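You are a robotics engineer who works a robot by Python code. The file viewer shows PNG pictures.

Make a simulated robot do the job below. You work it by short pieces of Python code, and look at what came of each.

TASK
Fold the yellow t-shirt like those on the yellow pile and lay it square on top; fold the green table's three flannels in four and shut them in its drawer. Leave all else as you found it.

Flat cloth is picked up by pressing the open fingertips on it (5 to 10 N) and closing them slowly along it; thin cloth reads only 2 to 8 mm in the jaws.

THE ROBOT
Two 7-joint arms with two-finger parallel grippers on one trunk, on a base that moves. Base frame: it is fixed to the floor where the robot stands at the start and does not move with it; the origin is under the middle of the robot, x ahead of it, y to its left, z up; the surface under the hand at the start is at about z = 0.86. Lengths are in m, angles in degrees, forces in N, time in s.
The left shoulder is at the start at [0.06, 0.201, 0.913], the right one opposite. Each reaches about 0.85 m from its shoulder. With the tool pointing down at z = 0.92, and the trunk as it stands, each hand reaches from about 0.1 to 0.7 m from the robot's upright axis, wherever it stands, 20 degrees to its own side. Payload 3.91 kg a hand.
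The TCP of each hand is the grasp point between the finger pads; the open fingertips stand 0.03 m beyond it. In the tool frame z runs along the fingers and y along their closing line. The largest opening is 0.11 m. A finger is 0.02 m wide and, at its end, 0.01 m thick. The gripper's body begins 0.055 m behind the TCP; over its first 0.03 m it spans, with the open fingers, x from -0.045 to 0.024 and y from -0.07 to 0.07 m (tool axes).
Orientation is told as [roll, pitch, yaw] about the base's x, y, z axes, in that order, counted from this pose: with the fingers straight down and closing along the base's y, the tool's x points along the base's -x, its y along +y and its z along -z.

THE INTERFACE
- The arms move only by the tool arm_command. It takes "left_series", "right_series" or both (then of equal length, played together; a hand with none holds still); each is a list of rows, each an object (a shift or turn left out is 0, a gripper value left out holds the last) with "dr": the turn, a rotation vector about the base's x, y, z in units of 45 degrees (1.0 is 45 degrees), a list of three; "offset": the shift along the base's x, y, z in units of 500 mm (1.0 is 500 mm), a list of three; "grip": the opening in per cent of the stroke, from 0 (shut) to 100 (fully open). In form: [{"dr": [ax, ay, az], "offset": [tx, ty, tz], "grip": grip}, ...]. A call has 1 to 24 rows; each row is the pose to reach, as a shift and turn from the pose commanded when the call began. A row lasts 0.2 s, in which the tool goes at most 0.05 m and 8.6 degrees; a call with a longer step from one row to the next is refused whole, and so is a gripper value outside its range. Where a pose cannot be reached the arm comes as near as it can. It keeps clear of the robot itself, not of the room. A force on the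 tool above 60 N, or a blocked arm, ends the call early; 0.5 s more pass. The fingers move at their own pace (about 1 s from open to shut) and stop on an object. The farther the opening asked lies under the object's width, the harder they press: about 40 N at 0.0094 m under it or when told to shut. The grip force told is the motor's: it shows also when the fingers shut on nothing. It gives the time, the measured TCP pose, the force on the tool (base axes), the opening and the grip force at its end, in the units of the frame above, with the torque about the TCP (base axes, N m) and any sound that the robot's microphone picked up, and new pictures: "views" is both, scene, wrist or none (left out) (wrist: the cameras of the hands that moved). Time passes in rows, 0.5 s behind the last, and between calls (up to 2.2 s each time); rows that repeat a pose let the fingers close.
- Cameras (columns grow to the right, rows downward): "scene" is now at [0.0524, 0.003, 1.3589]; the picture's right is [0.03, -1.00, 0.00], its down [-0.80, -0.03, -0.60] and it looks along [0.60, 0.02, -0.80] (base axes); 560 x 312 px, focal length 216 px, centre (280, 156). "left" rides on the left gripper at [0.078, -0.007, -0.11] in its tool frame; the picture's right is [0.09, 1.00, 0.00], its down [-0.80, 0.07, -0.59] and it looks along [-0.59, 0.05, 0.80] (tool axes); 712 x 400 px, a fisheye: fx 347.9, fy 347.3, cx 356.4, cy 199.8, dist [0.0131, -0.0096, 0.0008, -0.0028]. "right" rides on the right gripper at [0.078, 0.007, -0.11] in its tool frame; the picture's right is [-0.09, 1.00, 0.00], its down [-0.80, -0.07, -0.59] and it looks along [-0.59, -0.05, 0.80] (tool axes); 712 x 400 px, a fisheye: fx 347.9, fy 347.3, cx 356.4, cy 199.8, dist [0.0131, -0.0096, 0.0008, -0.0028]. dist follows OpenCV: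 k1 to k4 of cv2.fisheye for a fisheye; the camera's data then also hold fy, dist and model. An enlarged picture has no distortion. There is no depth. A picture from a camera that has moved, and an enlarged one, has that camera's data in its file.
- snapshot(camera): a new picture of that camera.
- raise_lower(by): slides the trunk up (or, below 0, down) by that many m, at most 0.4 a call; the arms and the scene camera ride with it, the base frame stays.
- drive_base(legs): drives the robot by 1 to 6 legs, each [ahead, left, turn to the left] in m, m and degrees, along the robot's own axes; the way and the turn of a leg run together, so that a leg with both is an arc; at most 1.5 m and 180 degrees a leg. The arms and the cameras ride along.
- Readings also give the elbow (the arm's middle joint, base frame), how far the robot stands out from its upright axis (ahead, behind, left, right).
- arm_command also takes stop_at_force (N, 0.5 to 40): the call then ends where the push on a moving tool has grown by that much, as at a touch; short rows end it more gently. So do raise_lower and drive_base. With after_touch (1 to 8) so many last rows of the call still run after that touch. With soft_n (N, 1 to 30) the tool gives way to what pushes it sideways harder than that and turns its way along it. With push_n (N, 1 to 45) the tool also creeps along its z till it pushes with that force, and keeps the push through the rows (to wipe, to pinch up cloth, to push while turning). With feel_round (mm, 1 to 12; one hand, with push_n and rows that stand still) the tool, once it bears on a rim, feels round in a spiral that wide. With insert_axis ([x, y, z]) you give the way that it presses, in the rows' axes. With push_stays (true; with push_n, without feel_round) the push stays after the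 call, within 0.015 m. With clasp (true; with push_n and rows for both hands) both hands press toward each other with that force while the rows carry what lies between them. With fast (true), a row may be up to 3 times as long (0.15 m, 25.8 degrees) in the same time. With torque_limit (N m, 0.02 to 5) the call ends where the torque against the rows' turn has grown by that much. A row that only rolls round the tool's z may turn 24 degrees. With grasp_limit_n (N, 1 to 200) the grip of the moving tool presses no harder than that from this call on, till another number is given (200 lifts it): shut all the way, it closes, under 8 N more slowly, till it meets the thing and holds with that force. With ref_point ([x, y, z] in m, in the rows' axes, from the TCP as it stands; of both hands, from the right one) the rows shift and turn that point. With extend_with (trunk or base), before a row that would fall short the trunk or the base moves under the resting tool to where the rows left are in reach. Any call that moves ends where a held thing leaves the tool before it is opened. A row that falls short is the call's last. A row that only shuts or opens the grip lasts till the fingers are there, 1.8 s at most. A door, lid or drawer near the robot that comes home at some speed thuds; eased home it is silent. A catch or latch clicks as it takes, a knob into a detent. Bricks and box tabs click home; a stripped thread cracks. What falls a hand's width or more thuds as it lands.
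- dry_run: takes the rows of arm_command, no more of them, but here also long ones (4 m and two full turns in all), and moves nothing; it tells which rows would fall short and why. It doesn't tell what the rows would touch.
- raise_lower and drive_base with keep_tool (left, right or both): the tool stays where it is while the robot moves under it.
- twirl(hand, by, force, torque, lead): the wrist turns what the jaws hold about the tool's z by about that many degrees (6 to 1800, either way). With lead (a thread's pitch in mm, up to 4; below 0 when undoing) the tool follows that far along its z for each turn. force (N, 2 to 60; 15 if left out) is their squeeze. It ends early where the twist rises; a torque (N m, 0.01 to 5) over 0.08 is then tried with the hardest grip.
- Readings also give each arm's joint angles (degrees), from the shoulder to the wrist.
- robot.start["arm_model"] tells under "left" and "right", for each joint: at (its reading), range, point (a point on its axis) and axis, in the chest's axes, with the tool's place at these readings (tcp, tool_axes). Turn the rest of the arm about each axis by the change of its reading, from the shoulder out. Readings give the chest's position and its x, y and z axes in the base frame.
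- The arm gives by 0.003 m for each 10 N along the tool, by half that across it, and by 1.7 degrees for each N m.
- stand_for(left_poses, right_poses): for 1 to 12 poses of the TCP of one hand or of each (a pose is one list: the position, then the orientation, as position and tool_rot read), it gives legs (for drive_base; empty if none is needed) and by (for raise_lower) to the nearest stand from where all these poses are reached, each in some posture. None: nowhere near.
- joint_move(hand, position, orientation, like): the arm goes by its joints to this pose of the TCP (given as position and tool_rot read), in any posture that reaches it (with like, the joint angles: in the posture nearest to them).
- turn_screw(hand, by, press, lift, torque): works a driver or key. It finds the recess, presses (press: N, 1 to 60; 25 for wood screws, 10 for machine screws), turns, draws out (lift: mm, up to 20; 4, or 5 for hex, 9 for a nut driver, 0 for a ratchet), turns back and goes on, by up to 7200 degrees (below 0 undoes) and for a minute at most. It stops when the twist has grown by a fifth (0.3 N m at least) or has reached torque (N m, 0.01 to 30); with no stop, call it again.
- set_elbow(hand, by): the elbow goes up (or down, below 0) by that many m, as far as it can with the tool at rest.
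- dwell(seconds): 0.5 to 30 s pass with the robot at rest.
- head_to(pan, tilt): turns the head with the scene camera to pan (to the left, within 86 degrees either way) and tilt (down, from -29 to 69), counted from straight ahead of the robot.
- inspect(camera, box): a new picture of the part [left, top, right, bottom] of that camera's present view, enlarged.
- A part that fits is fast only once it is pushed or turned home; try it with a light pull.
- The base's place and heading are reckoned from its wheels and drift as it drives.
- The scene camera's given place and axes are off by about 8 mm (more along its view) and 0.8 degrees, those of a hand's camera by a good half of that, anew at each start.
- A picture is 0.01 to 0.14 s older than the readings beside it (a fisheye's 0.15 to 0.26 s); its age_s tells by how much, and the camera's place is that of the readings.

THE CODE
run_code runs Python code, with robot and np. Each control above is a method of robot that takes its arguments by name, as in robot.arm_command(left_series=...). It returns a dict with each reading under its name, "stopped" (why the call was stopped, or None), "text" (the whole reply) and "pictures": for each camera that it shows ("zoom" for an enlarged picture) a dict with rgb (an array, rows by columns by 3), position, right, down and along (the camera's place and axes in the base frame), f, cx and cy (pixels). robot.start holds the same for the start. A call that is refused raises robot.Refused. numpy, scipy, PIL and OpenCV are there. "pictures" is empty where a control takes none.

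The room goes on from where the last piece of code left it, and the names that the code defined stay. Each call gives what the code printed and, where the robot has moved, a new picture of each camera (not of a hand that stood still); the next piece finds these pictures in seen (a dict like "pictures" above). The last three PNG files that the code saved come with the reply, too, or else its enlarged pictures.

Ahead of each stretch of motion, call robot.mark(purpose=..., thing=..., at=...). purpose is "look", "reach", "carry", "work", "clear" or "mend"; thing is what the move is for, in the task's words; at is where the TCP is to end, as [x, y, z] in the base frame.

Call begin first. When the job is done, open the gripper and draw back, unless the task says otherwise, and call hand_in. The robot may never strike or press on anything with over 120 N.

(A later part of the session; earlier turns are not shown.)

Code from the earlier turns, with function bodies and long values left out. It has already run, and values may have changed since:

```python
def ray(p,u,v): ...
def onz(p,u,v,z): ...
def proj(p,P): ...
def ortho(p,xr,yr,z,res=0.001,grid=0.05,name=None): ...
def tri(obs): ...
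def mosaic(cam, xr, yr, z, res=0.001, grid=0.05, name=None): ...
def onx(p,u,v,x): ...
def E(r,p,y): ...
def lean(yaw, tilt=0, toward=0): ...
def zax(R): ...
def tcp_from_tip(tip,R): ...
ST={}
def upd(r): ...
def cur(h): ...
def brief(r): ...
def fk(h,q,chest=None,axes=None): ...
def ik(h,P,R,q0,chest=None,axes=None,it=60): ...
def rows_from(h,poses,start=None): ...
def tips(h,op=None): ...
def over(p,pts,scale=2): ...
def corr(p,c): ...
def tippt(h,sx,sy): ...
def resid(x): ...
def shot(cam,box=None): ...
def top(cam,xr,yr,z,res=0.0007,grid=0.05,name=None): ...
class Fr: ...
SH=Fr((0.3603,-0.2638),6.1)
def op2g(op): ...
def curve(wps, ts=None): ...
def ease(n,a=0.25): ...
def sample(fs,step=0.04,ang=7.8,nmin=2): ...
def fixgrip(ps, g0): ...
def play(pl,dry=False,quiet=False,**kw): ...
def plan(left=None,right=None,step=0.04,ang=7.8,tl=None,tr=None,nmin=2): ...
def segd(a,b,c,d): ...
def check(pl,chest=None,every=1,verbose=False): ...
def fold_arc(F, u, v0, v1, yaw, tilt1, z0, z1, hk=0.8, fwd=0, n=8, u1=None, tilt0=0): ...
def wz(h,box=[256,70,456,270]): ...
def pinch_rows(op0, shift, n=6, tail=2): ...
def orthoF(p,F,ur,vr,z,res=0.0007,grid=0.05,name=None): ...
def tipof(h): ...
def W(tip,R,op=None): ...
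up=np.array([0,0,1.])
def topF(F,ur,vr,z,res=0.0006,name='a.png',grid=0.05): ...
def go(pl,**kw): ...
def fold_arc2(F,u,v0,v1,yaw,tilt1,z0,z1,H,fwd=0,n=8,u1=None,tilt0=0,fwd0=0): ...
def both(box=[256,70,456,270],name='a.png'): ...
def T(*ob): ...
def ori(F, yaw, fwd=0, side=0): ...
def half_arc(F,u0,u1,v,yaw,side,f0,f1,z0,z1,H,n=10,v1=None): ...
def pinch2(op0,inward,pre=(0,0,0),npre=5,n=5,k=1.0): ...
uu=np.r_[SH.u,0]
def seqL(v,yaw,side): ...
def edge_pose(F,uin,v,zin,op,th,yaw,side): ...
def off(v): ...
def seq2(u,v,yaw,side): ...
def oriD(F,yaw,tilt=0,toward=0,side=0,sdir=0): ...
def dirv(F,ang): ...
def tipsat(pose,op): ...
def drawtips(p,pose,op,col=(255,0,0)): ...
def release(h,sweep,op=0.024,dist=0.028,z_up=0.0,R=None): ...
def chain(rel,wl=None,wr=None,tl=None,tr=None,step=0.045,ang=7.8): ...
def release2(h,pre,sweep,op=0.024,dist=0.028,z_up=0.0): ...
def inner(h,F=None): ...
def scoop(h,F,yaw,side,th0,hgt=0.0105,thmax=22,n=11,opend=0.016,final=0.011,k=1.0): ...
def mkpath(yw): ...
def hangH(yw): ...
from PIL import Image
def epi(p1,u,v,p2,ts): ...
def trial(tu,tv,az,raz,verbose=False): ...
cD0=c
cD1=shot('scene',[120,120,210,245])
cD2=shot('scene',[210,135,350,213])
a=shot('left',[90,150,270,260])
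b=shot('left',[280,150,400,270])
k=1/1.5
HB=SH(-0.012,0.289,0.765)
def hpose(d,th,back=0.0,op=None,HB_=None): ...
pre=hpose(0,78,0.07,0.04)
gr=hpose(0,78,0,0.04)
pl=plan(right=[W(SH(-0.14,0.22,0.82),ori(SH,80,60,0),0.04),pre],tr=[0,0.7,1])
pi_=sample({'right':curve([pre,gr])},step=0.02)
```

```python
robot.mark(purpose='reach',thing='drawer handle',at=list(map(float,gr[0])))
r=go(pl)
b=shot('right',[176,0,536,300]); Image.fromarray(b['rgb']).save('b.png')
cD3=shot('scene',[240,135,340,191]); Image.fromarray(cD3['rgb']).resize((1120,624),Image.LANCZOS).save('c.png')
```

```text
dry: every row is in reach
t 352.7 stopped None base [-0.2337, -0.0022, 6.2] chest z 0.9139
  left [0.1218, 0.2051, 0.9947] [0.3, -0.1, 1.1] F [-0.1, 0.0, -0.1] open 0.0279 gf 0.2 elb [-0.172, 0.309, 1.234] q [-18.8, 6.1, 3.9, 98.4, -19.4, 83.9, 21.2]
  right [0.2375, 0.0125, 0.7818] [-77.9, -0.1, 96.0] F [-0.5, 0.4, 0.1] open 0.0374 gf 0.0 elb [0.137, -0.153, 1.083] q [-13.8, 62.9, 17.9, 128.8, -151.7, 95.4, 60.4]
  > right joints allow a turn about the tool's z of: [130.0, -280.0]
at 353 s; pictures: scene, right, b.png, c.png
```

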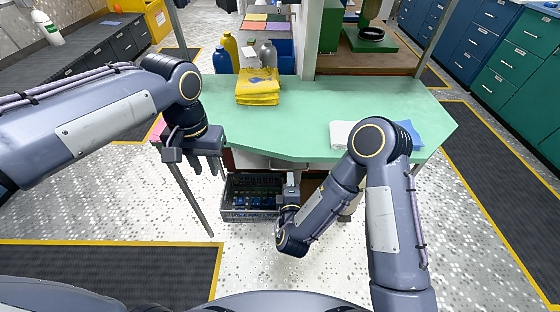

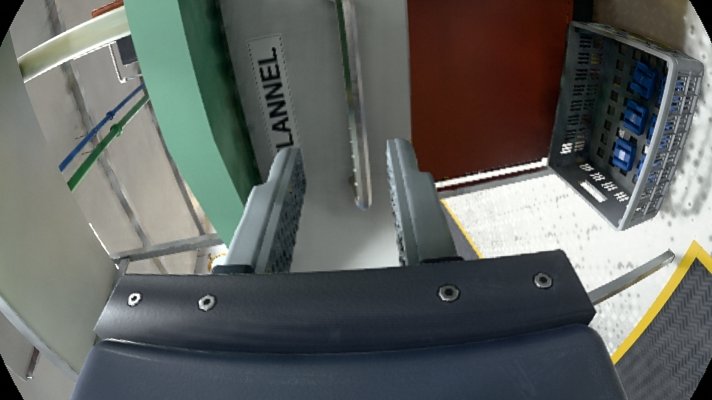

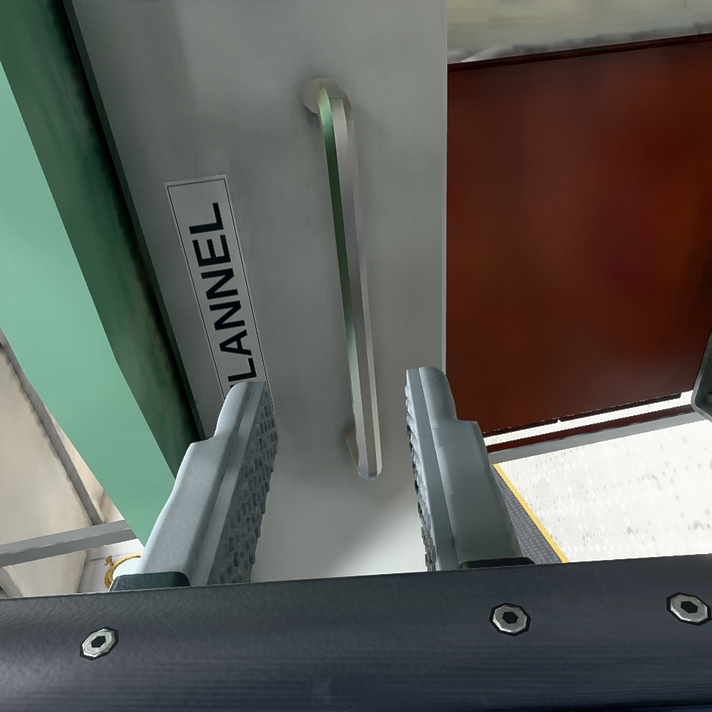

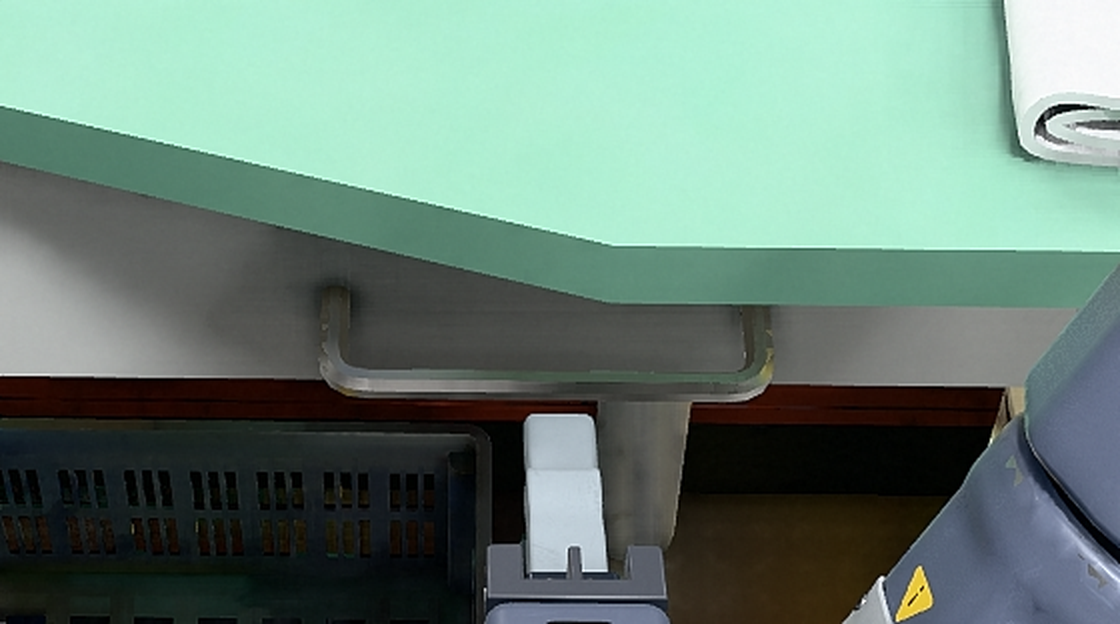

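```python
def line_plane(p1,u,v,p2,a1,a2):
    d=ray(p1,np.array(u),np.array(v)); o=np.array(p1['position'])
    n=np.cross(ray(p2,np.array(a1[0]),np.array(a1[1])),ray(p2,np.array(a2[0]),np.array(a2[1]))); o2=np.array(p2['position'])
    return o+d*((o2-o)@n/(d@n))
HBn=line_plane(cD3,550/2,385/2,b,(340,150),(369,455)); print('bar',SH.inv(HBn),HBn[2])
X=line_plane(cD3,450/2,379.5/2,b,(445,100),(446,350)); print('front bottom',SH.inv(X),X[2])
T((cD3,336/2,296/2),(b,356,442))
Xf=SH.inv(X)[0]
for px in [(72,0),(186,390)]:
    d=ray(b,np.array(px[0]),np.array(px[1])); o=np.array(b['position']); t_=(Xf-SH.inv(o)[0])/(d@uu); P=o+d*t_; print('front top',SH.inv(P),P[2])
print(SH.inv(tipof('right')),tipof('right')[2])
```

```text
bar [-0.0079  0.2885] 0.7580188600274824
front bottom [0.0347 0.321 ] 0.7079840443302168
[0.0267 0.3608] 0.7592 [array([-2.2,  2.1]), array([-2.5, -3.4])]
front top [0.0347 0.1859] 0.8297222783007256
front top [0.0347 0.3224] 0.832095971605732
[-0.0634  0.2877] 0.7755114526909028
at 353 s; pictures: none, as the robot has not moved
```

```python
HB=SH(-0.009,0.2885,0.759)
gr=hpose(0,78,0)
pg=plan(right=[gr],step=0.018)
last=pg['right'][-1]
pl={'right':pg['right']+[(last[0],last[1],op2g(0.02)),(last[0],last[1],0.0),(last[0],last[1],0.0)]}
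r=go(pl,grasp_limit_n=25)
b=shot('right',[256,40,456,240]); Image.fromarray(b['rgb']).save('b.png')
if 0.004<ST['right_opening']<0.014 and not r['stopped']:
    pl=plan(right=[hpose(0.04,76),hpose(0.10,63),hpose(0.16,48)],step=0.016,ang=4)
    robot.mark(purpose='work',thing='drawer: pull open',at=list(map(float,hpose(0.24,30)[0])))
    r=go(pl,soft_n=8)
    print(SH.inv(tipof('right')),tipof('right')[2])
c=shot('scene',[190,125,390,237]); Image.fromarray(c['rgb']).resize((1120,624),Image.LANCZOS).save('c.png')
```

```text
dry: every row is in reach
t 356.5 stopped None base [-0.2337, -0.0021, 6.2] chest z 0.9139
  left [0.1217, 0.2052, 0.9947] [0.3, -0.1, 1.1] F [0.0, 0.1, -0.1] open 0.0279 gf 0.0 elb [-0.172, 0.309, 1.234] q [-18.8, 6.1, 3.9, 98.4, -19.4, 83.9, 21.2]
  right [0.3083, 0.0207, 0.7612] [-78.0, 0.0, 96.4] F [-2.4, 2.3, 0.0] open 0.0099 gf 24.9 elb [0.146, -0.163, 1.069] q [-10.7, 64.7, 13.6, 116.3, -157.8, 83.6, 58.1]
  > right joints allow a turn about the tool's z of: [120.0, -260.0]
dry: every row is in reach
t 360.0 stopped None base [-0.2337, -0.0021, 6.2] chest z 0.9139
  left [0.1218, 0.2053, 0.9946] [0.3, -0.1, 1.1] F [-0.4, -0.1, 0.2] open 0.0279 gf 0.0 elb [-0.172, 0.309, 1.234] q [-18.8, 6.1, 3.9, 98.4, -19.4, 83.8, 21.2]
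  right [0.1535, 0.0056, 0.7676] [-48.3, -0.1, 96.1] F [2.4, 4.6, -0.5] open 0.0099 gf 25.2 elb [0.099, -0.191, 1.14] q [-13.4, 49.7, 31.7, 136.7, -121.1, 71.9, 50.6]
  > right joints allow a turn about the tool's z of: [150.0, -300.0]
[-0.1546  0.2899] 0.7476431197564746
at 360 s; pictures: scene, right, b.png, c.png
```

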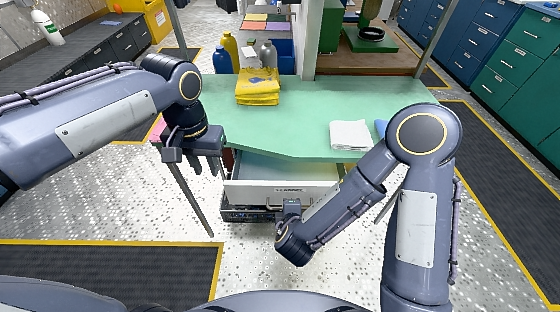

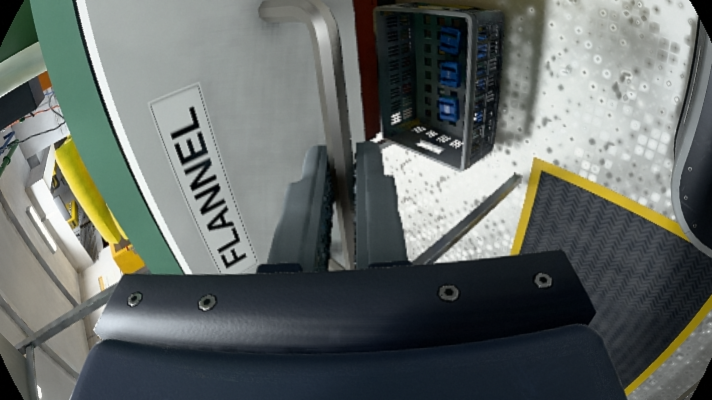

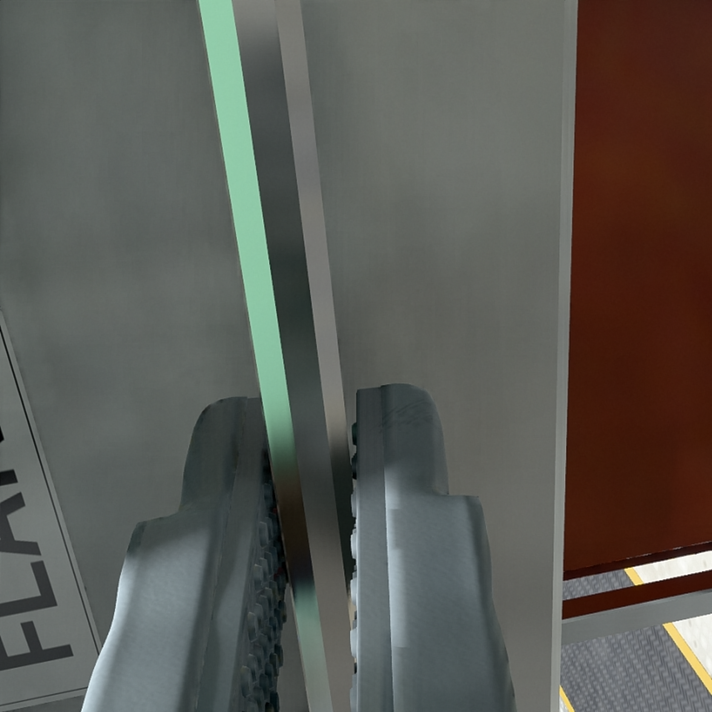

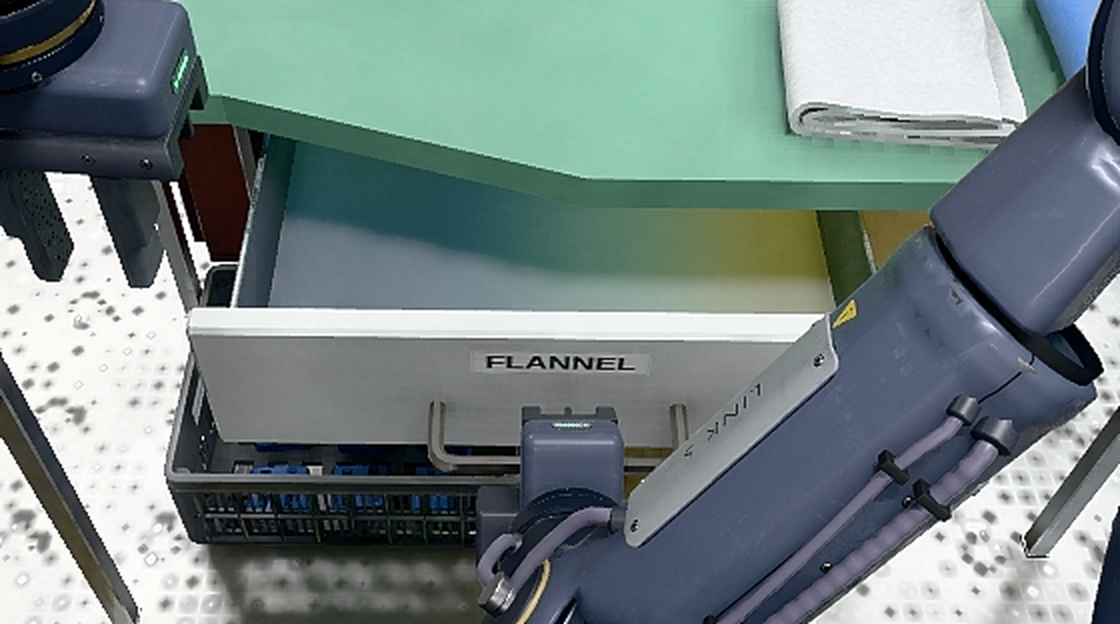

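```python
HB=SH(-0.008,0.2895,0.7595)
pl=plan(right=[hpose(0.205,39),hpose(0.25,31)],step=0.012,ang=4)
r=go(pl,stop_at_force=12)
print(SH.inv(tipof('right')),tipof('right')[2])
c=shot('scene',[190,125,390,237]); Image.fromarray(c['rgb']).resize((1120,624),Image.LANCZOS).save('c.png')
a=shot('left'); Image.fromarray(a['rgb']).resize((1424,800),Image.LANCZOS).save('a.png')
```

```text
dry: every row is in reach
t 364.1 stopped None base [-0.2337, -0.0022, 6.2] chest z 0.9139
  left [0.1217, 0.2055, 0.9946] [0.3, -0.1, 1.1] F [-0.2, 0.1, -0.1] open 0.0279 gf 0.0 elb [-0.172, 0.309, 1.234] q [-18.8, 6.1, 3.9, 98.3, -19.4, 83.9, 21.2]
  right [0.0669, -0.0031, 0.7712] [-31.1, -0.2, 96.1] F [1.4, 6.9, 2.2] open 0.0099 gf 24.7 elb [0.071, -0.206, 1.168] q [-14.7, 42.4, 42.5, 141.3, -95.6, 62.6, 43.8]
  > right joints allow a turn about the tool's z of: [130.0, -210.0]
[-0.2485  0.2905] 0.7455121439621533
at 364 s; pictures: scene, right, c.png, a.png
```

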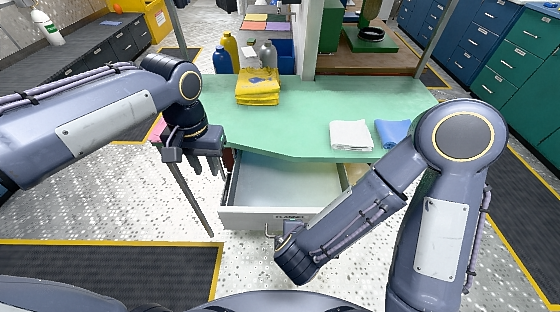

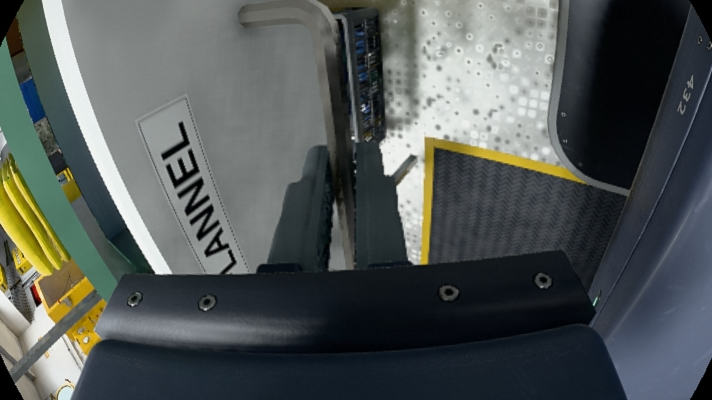

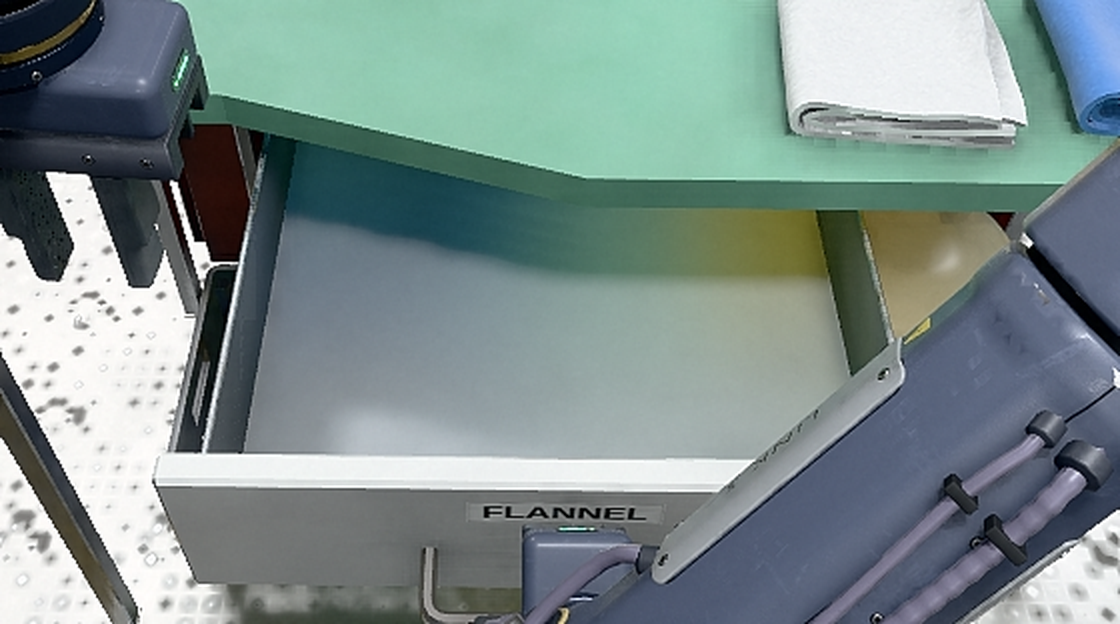

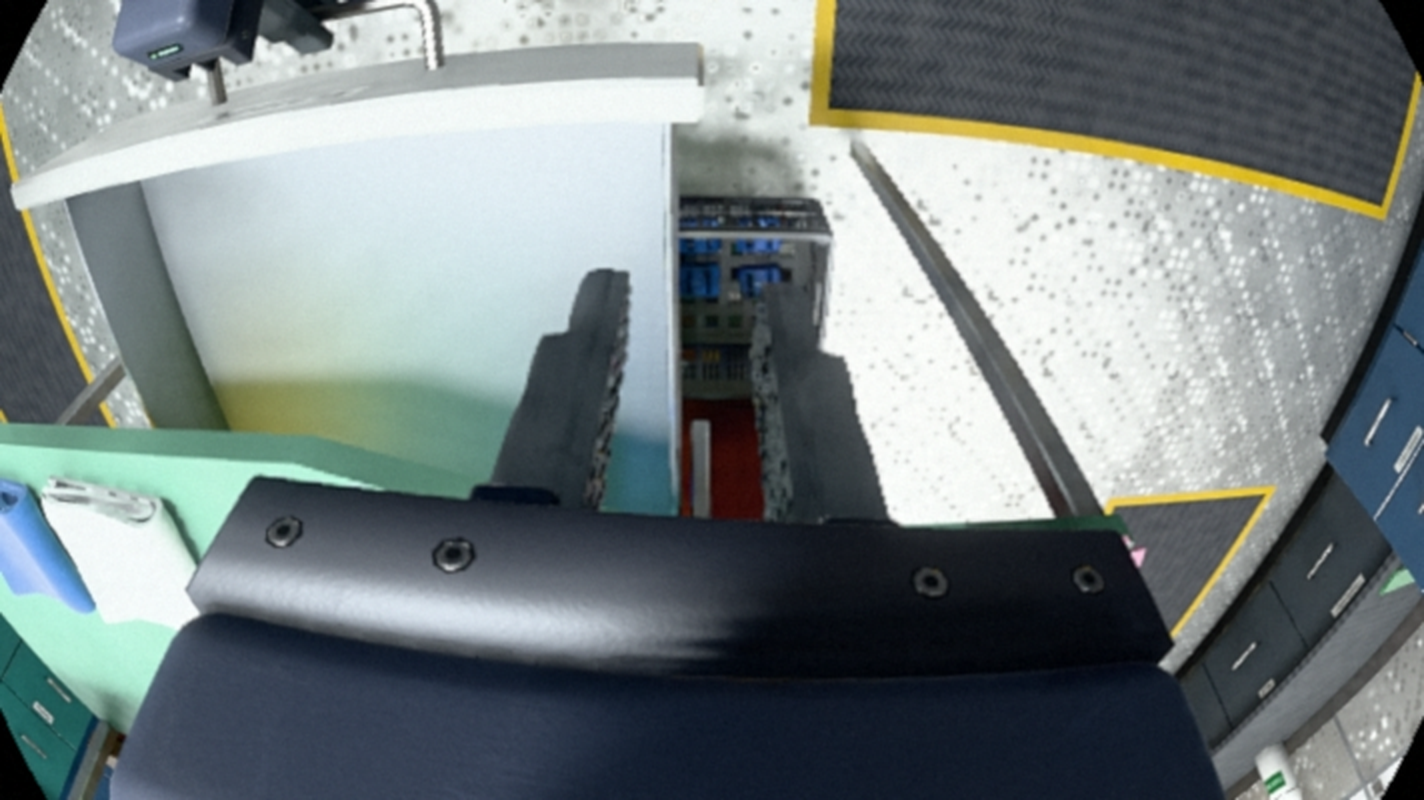

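```python
def pr(n,X): print(n,SH.inv(X).round(4),round(X[2],4))
pr('R floor',line_plane(c,830/2,275/2,a,(142/2,183/2),(230/2,428/2)))
pr('R floor',line_plane(c,849/2,365/2,a,(142/2,183/2),(230/2,428/2)))
pr('R top',line_plane(c,878/2,285/2,a,(68/2,200/2),(153/2,428/2)))
pr('L floor',line_plane(c,262/2,345/2,a,(663/2,128/2),(672/2,505/2)))
pr('L top',line_plane(c,228/2,335/2,a,(668/2,128/2),(678/2,505/2)))
T((c,157/2,484/2),(a,703/2,85/2)); T((c,163/2,454/2),(a,703/2,120/2))
q=topF(SH,(-0.08,0.2),(-0.2,0.2),0.872,res=0.0004)
pl_=shot('left')
```

```text
R floor [-0.0079  0.1049] 0.732
R floor [-0.0785  0.1054] 0.7316
R top [-0.0707  0.1026] 0.8039
L floor [-0.0754  0.4716] 0.7438
L top [-0.1075  0.4781] 0.8006
[-0.212   0.4933] 0.8218 [array([-0.4,  0.4]), array([-0.4,  0.4])]
[-0.1975  0.493 ] 0.8248 [array([-0.8,  0.7]), array([-0.8,  0.9])]
at 364 s; pictures: a.png
```

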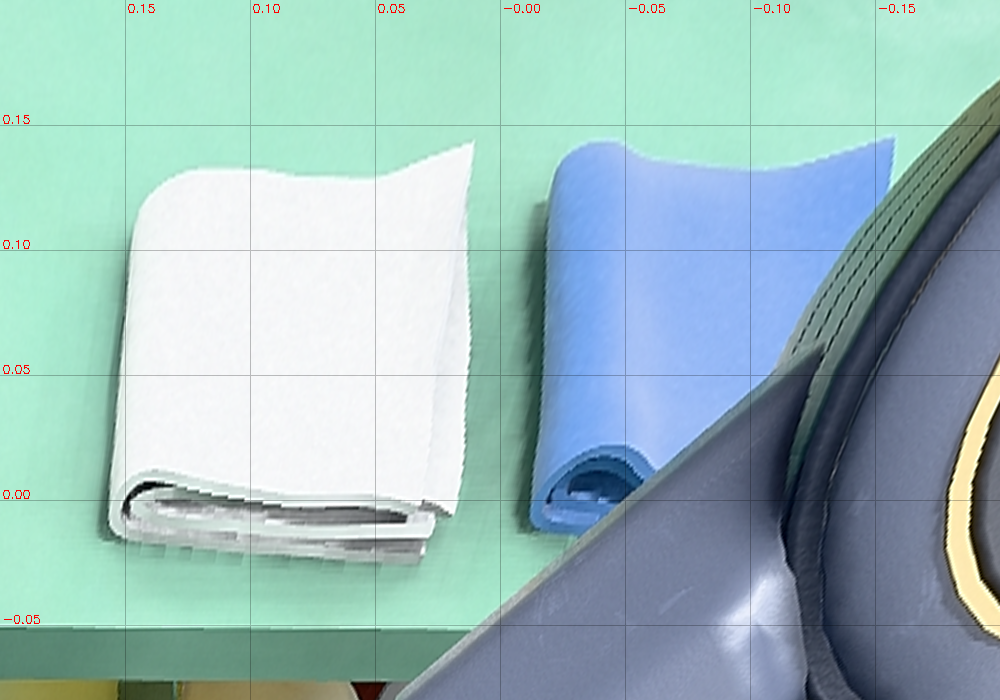

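```python
FW=Fr(SH(0.057,0.152,0),SH.yaw-94.3); FP=Fr(SH(0.083,0.620,0),SH.yaw+89)
gw=edge_pose(FW,0.043,0,0.893,0.054,11,90,4); gp=edge_pose(FP,0.043,0,0.895,0.054,11,-90,-4)
t0=tipof('right'); R0r=cur('right')[1]; zr=zax(R0r)
rel={'right':[W(t0,R0r,0.022),W(t0,R0r),W(t0-zr*0.008,R0r),W(t0-zr*0.028,R0r)]}
wr=[W(SH(-0.258,0.285,0.85),ori(SH,85,16,0),0.025),W(SH(-0.12,0.21,0.93),ori(SH,35,8,-4),0.054),(gw[0]+up*0.025-uu*0.015,gw[1],gw[2]),gw]
wl=[W(SH(-0.02,0.60,0.955),ori(SH,-3,3,7),0.054),(gp[0]+up*0.025-uu*0.01,gp[1],gp[2]),gp]
pl=chain(rel,wl,wr,tl=[0,0.55,0.88,1],tr=[0,0.2,0.6,0.9,1])
print(zax(gw[1])@uu,zax(gp[1])@uu)
check(pl,verbose=True,every=3); t=play(pl,dry=True)
print([ (SH.inv(p[0]+0.03*zax(p[1])).round(3).tolist(),round((p[0]+0.03*zax(p[1]))[2],3)) for p in pl['right']])
```

```text
0.05528835324084113 0.07306781373639619
0 [0.    0.    0.426 0.    0.    0.218 0.27 ] [-19.   6.   4.  98. -19.  84.  21.] [-15.  43.  42. 141. -96.  62.  44.]
3 [0.    0.    0.426 0.    0.    0.214 0.267] [-19.   6.   4.  98. -19.  84.  21.] [-15.  37.  47. 142. -87.  62.  40.]
6 [0.    0.    0.439 0.    0.    0.236 0.282] [-17.   8.   3.  95. -20.  84.  18.] [ -9.  30.  53. 138. -74.  60.  27.]
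9 [0.    0.    0.471 0.    0.    0.296 0.312] [-14.  14.  -0.  87. -23.  84.  13.] [  6.  24.  65. 126. -51.  66.   4.]
12 [0.    0.    0.51  0.    0.    0.355 0.322] [-10.  21.  -2.  77. -24.  84.   8.] [ 10.  21.  63. 114. -44.  74.   8.]
15 [0.    0.    0.548 0.    0.    0.426 0.351] [ -8.  29.  -3.  65. -26.  86.   3.] [ 11.  25.  55.  98. -44.  82.  14.]
18 [0.    1.17  0.589 0.    0.    0.503 0.388] [ -5.  40.  -4.  50. -26.  87.  -1.] [  8.  36.  46.  79. -51.  89.  23.]
21 [0.    1.142 0.609 0.    1.143 0.58  0.403] [ -3.  47.  -5.  41. -27.  87.  -2.] [  1.  49.  37.  54. -56.  96.  30.]
24 [0.    1.122 0.609 0.    1.121 0.586 0.403] [ -2.  49.  -5.  41. -27.  85.  -2.] [  2.  52.  36.  51. -57.  95.  30.]
n 26 L err/top/ext [0.0002 1.1695 0.6092] R [0.0001 1.1432 0.5859] arm gap 0.26726648050698154
dry: every row is in reach
[([-0.249, 0.29], np.float64(0.746)), ([-0.249, 0.29], np.float64(0.746)), ([-0.253, 0.29], np.float64(0.752)), ([-0.263, 0.29], np.float64(0.769)), ([-0.263, 0.29], np.float64(0.774)), ([-0.264, 0.29], np.float64(0.784)), ([-0.264, 0.29], np.float64(0.798)), ([-0.263, 0.289], np.float64(0.816)), ([-0.261, 0.287], np.float64(0.836)), ([-0.257, 0.284], np.float64(0.853)), ([-0.247, 0.279], np.float64(0.87)), ([-0.231, 0.27], np.float64(0.886)), ([-0.212, 0.258], np.float64(0.901)), ([-0.188, 0.246], np.float64(0.913)), ([-0.164, 0.232], np.float64(0.923)), ([-0.138, 0.219], np.float64(0.929)), ([-0.113, 0.206], np.float64(0.93)), ([-0.081, 0.19], np.float64(0.929)), ([-0.044, 0.172], np.float64(0.926)), ([-0.007, 0.154], np.float64(0.923)), ([0.023, 0.141], np.float64(0.918)), ([0.04, 0.136], np.float64(0.913)), ([0.048, 0.135], np.float64(0.906)), ([0.053, 0.135], np.float64(0.897)), ([0.055, 0.135], np.float64(0.891)), ([0.056, 0.136], np.float64(0.888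))]
at 364 s; pictures: scene
```

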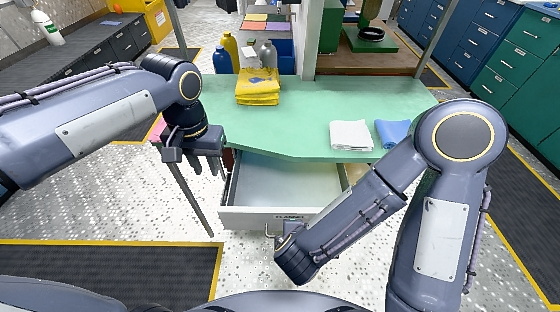

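```python
robot.mark(purpose='reach',thing='white and pink flannels: closed creases',at=list(map(float,gw[0])))
r=go(pl,grasp_limit_n=200)
a,b=both([156,0,556,330],'b.png')
Image.fromarray(np.hstack([orthoF(shot(h),F_,(-0.05,0.17),(-0.1,0.1),0.872,res=0.0004) for h,F_ in(('left',FP),('right',FW))])).save('a.png')
c=shot('scene',[140,90,440,257]); Image.fromarray(c['rgb']).resize((1120,624),Image.LANCZOS).save('c.png')
```

```text
dry: every row is in reach
t 371.8 stopped None base [-0.2337, -0.0022, 6.2] chest z 0.9133
  left [0.3742, 0.3721, 0.9184] [10.8, -3.8, 4.5] F [-0.1, -0.1, 0.0] open 0.0541 gf 0.0 elb [0.051, 0.295, 1.126] q [-2.4, 48.9, -5.1, 41.8, -27.0, 84.9, -1.4]
  right [0.3991, -0.1177, 0.9167] [-11.0, -3.9, 2.5] F [0.1, -0.1, 0.9] open 0.0507 gf 0.0 elb [0.116, -0.246, 1.113] q [0.5, 50.8, 32.7, 52.5, -54.6, 93.0, 29.6]
  > left joints allow a turn about the tool's z of: [180.0, -180.0]
  > right joints allow a turn about the tool's z of: [150.0, -200.0]
at 372 s; pictures: scene, right, left, b.png, a.png, c.png
```

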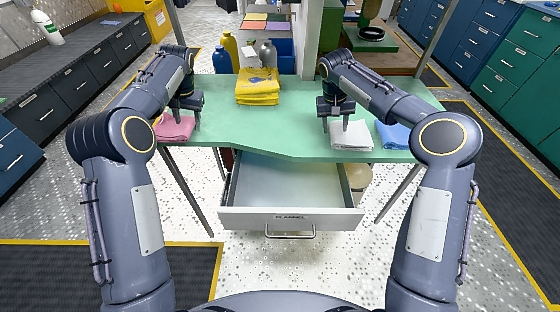

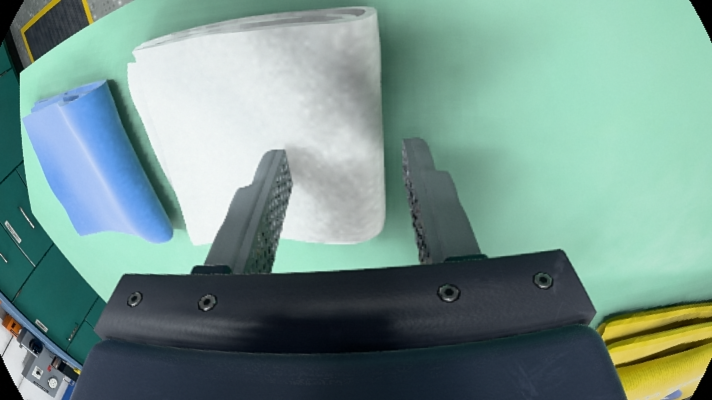

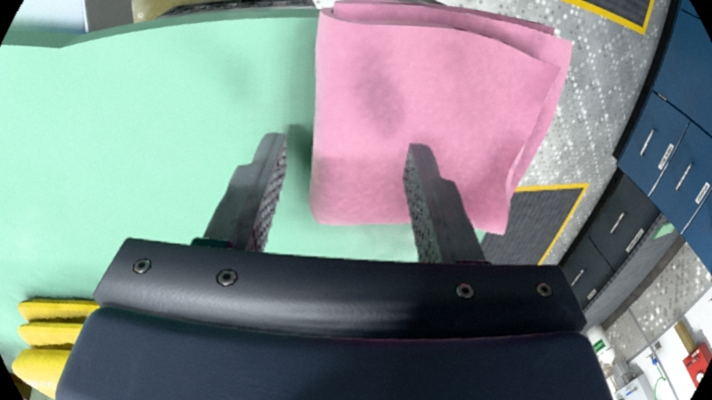

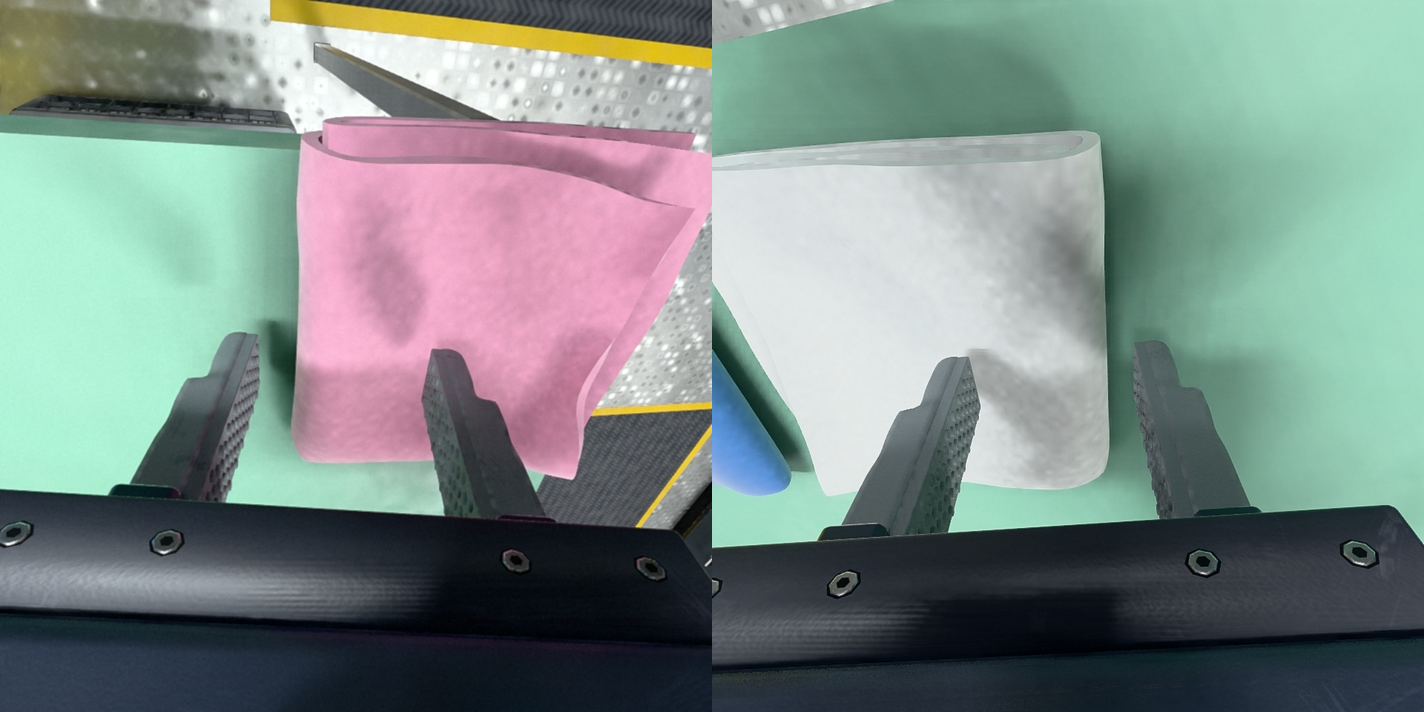

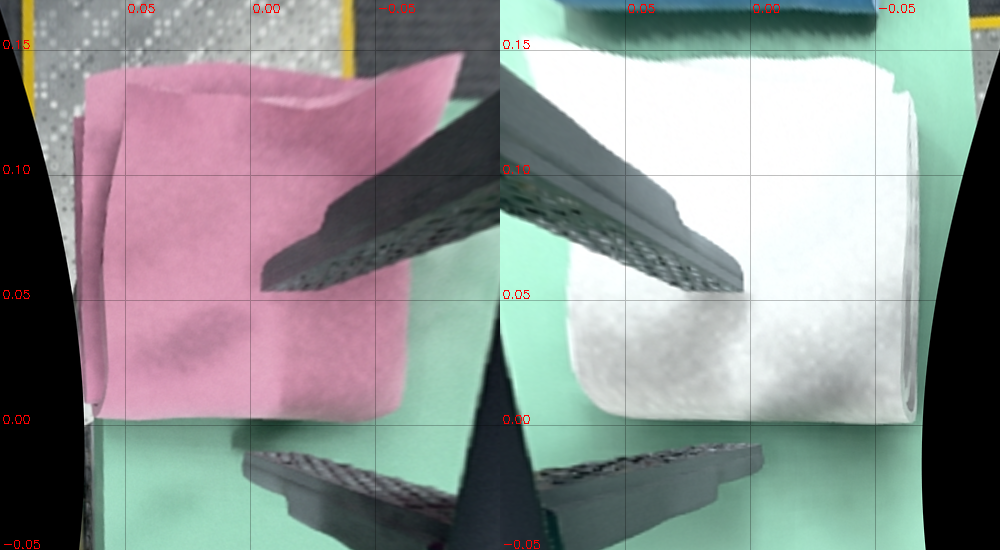

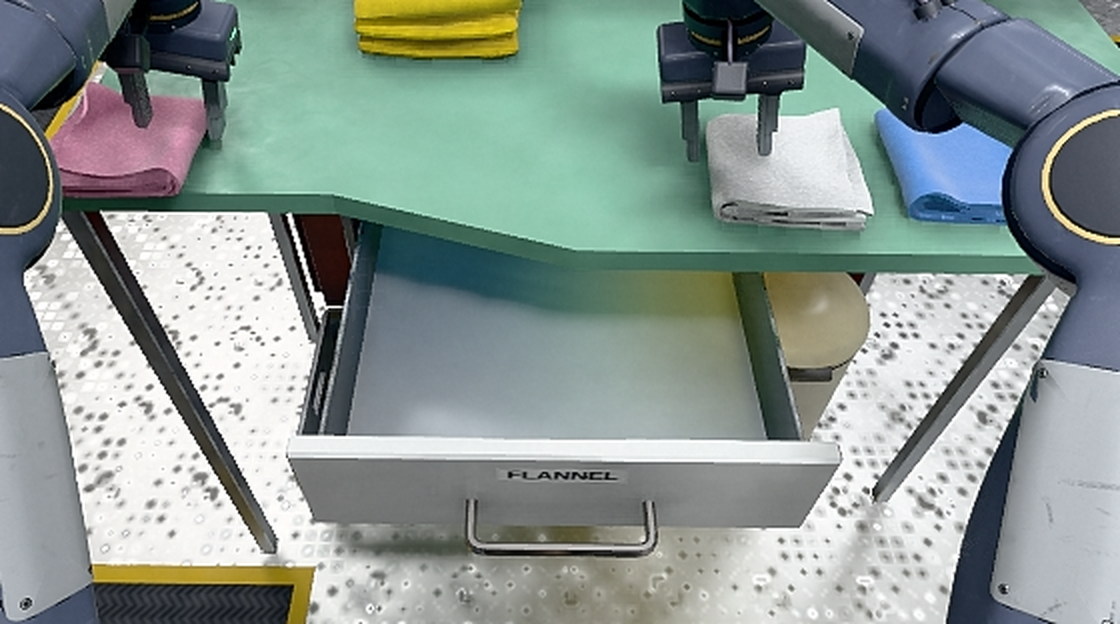

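```python
fw=np.r_[FW.u,0]; fp=np.r_[FP.u,0]
robot.mark(purpose='reach',thing='white flannel: closed crease',at=list(map(float,cur('right')[0]-0.02*up)))
r=upd(robot.arm_command(right_series=[{'offset':off(0.004*fw-0.008*up)}]+[{'offset':off(0.004*fw-0.015*up)}]*5,push_n=8))
io=inner('right',FW); print([(FW.inv(x),x[2]) for x in io], r['right_force'])
b=shot('right',[156,0,556,330]); Image.fromarray(b['rgb']).save('a.png')
if r['right_force'][2]>4:
    r=brief(robot.arm_command(right_series=scoop('right',FW,90,4,11,hgt=0.0105,thmax=22,n=9,final=0.013),push_n=8))
    print([(FW.inv(x),x[2]) for x in inner('right',FW)])
    b=shot('right',[156,0,556,330]); Image.fromarray(b['rgb']).save('b.png')
c=shot('scene',[310,105,400,160]); Image.fromarray(c['rgb']).resize((1120,624),Image.LANCZOS).save('c.png')
```

```text
[(array([0.0462, 0.0005]), np.float64(0.8730511794871446)), (array([-0.0035,  0.0005]), np.float64(0.8634019213285952))] [0.1, 0.9, 8.9]
t 375.6 stopped None base [-0.2337, -0.0022, 6.2] chest z 0.9134
  left [0.3739, 0.3724, 0.9186] [10.8, -3.7, 4.5] F [-0.1, 0.2, 0.1] open 0.0541 gf 0.0 elb [0.051, 0.295, 1.126] q [-2.3, 48.9, -5.1, 41.7, -26.9, 84.9, -1.4]
  right [0.4004, -0.1355, 0.8974] [-21.9, -3.8, 3.1] F [-0.1, 1.3, 7.0] open 0.0156 gf 38.9 elb [0.121, -0.231, 1.111] q [-2.3, 52.4, 26.8, 54.5, -60.6, 93.8, 30.8]
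  > right joints allow a turn about the tool's z of: [150.0, -200.0]
[(array([0.0473, 0.0007]), np.float64(0.8725290172112031)), (array([0.0328, 0.0008]), np.float64(0.8667232002003006))]
at 376 s; pictures: scene, right, a.png, b.png, c.png
```

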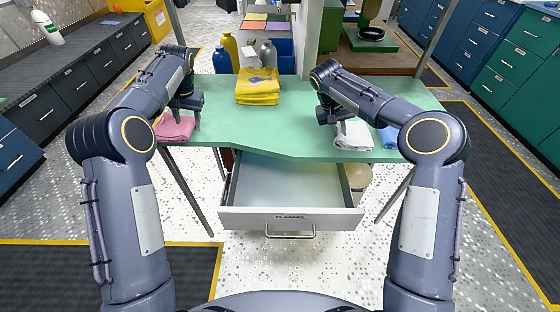

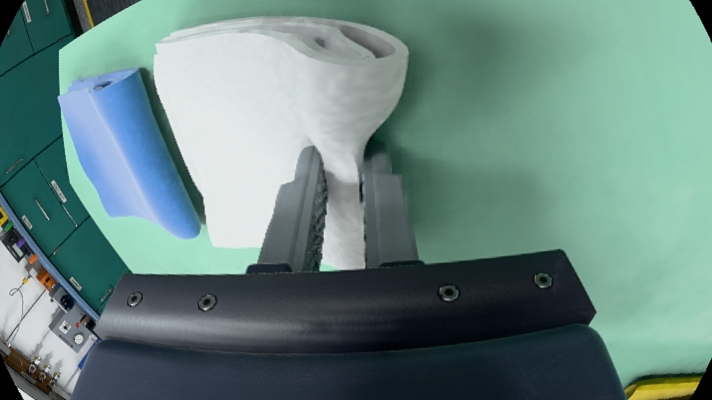

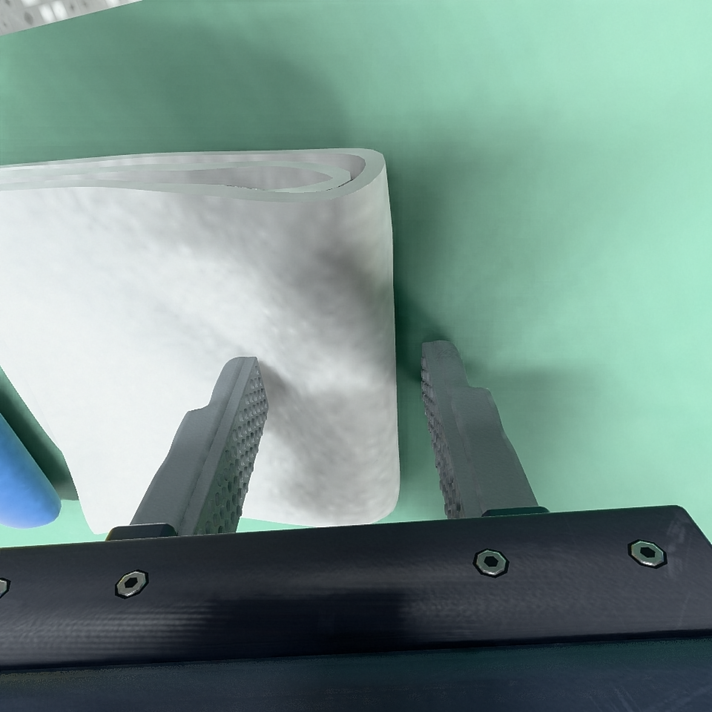

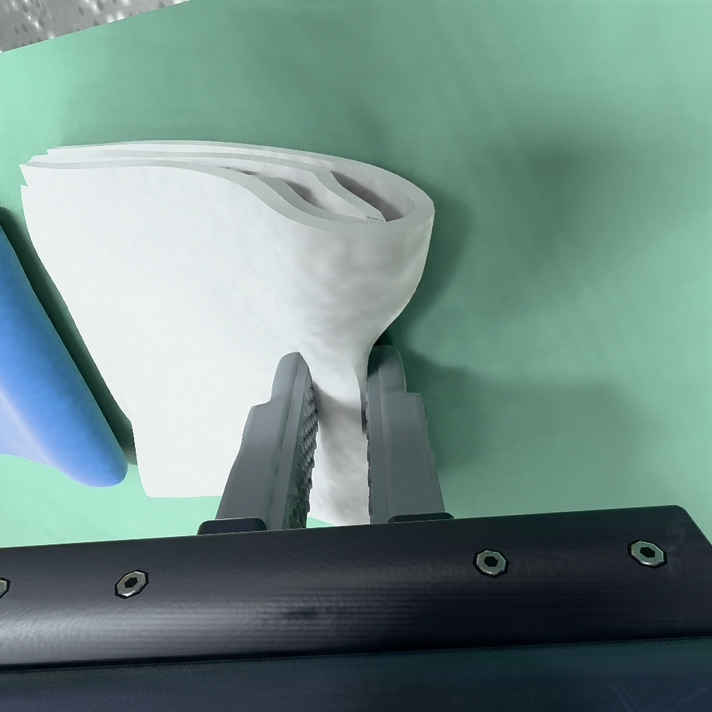

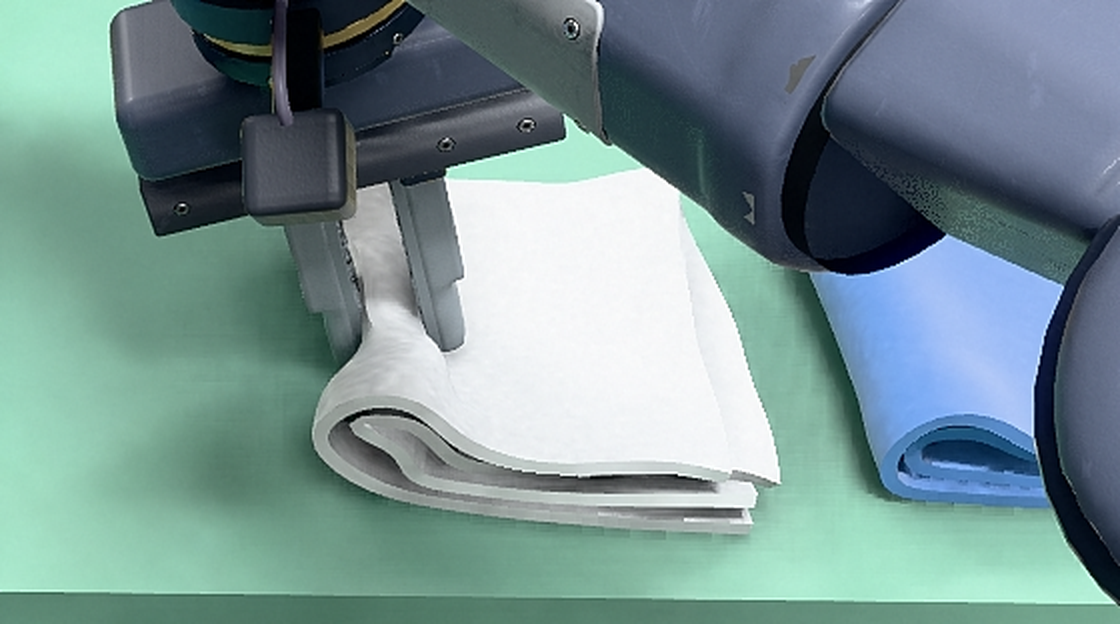

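```python
robot.mark(purpose='reach',thing='pink flannel: closed crease',at=list(map(float,cur('left')[0]-0.02*up)))
r=upd(robot.arm_command(left_series=[{'offset':off(0.005*fp-0.009*up)}]+[{'offset':off(0.005*fp-0.018*up)}]*5,push_n=8))
io=inner('left',FP); print([(FP.inv(x),x[2]) for x in io], r['left_force'])
if r['left_force'][2]>4:
    r=brief(robot.arm_command(left_series=scoop('left',FP,-90,-4,11,hgt=0.0105,thmax=22,n=9,final=0.013),push_n=8))
    print([(FP.inv(x),x[2]) for x in inner('left',FP)])
    b=shot('left',[156,0,556,330]); Image.fromarray(b['rgb']).save('b.png')
FR=Fr(SH(-0.12,0.0,0),SH.yaw-90)   # u of FR runs to the right; FR(-v,0,z)
def dpose(v,z,th,u=-0.12,sgn=-1,op=None):
    # tool closing along v, fingertips leaning th toward sgn*v
    return W(SH(u,v,z),ori(SH,0,0,sgn*th),op)
wr=[W(SH(0.05,0.108,0.92),ori(SH,-3,3,-22)),W(SH(0.01,0.125,0.985),ori(SH,-1,1,-20)),dpose(0.18,0.975,20,u=-0.10),dpose(0.19,0.92,22),dpose(0.19,0.875,24)]
pl=plan(right=wr,step=0.028)
check(pl)
robot.mark(purpose='carry',thing='white flannel',at=list(map(float,dpose(0.22,0.748,26)[0])))
r=go(pl)
c=shot('scene',[215,125,385,220]); Image.fromarray(c['rgb']).resize((1120,624),Image.LANCZOS).save('c.png')
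```

```text
[(array([ 0.0497, -0.0003]), np.float64(0.8723565505251684)), (array([-0.0035, -0.0006]), np.float64(0.8622426966336721))] [-0.5, -1.0, 8.2]
t 379.4 stopped None base [-0.2336, -0.0022, 6.2] chest z 0.9134
  left [0.3732, 0.393, 0.9007] [22.0, -4.2, 3.8] F [1.3, -0.5, 10.3] open 0.0085 gf 40.4 elb [0.054, 0.282, 1.128] q [-5.3, 49.5, -10.4, 47.3, -34.5, 78.9, 2.0]
  right [0.4003, -0.1359, 0.8974] [-21.9, -3.8, 3.1] F [-0.4, 1.1, 7.0] open 0.0156 gf 38.6 elb [0.121, -0.23, 1.11] q [-2.3, 52.5, 26.8, 54.4, -60.6, 93.8, 30.8]
  > left joints allow a turn about the tool's z of: [180.0, -180.0]
[(array([ 0.0468, -0.0013]), np.float64(0.874546986023982)), (array([ 0.0389, -0.0014]), np.float64(0.8713713811035239))]
n 20 L err/top/ext [0.0001 1.0902 0.5969] R [0.0002 1.2058 0.598 ] arm gap 0.2902723864505088
dry: every row is in reach
t 383.8 stopped None base [-0.2337, -0.0022, 6.2] chest z 0.9136
  left [0.3732, 0.3929, 0.9007] [22.0, -4.2, 3.9] F [1.0, -0.7, 10.2] open 0.0085 gf 39.9 elb [0.054, 0.282, 1.128] q [-5.3, 49.5, -10.4, 47.3, -34.5, 78.9, 2.0]
  right [0.2193, -0.0769, 0.8998] [-24.0, 0.0, 6.2] F [-0.1, 0.0, 0.4] open 0.0092 gf 39.8 elb [0.05, -0.246, 1.181] q [-7.9, 35.7, 31.0, 92.6, -50.2, 91.8, 53.7]
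  > right joints allow a turn about the tool's z of: [130.0, -230.0]
at 384 s; pictures: scene, right, left, b.png, c.png
```

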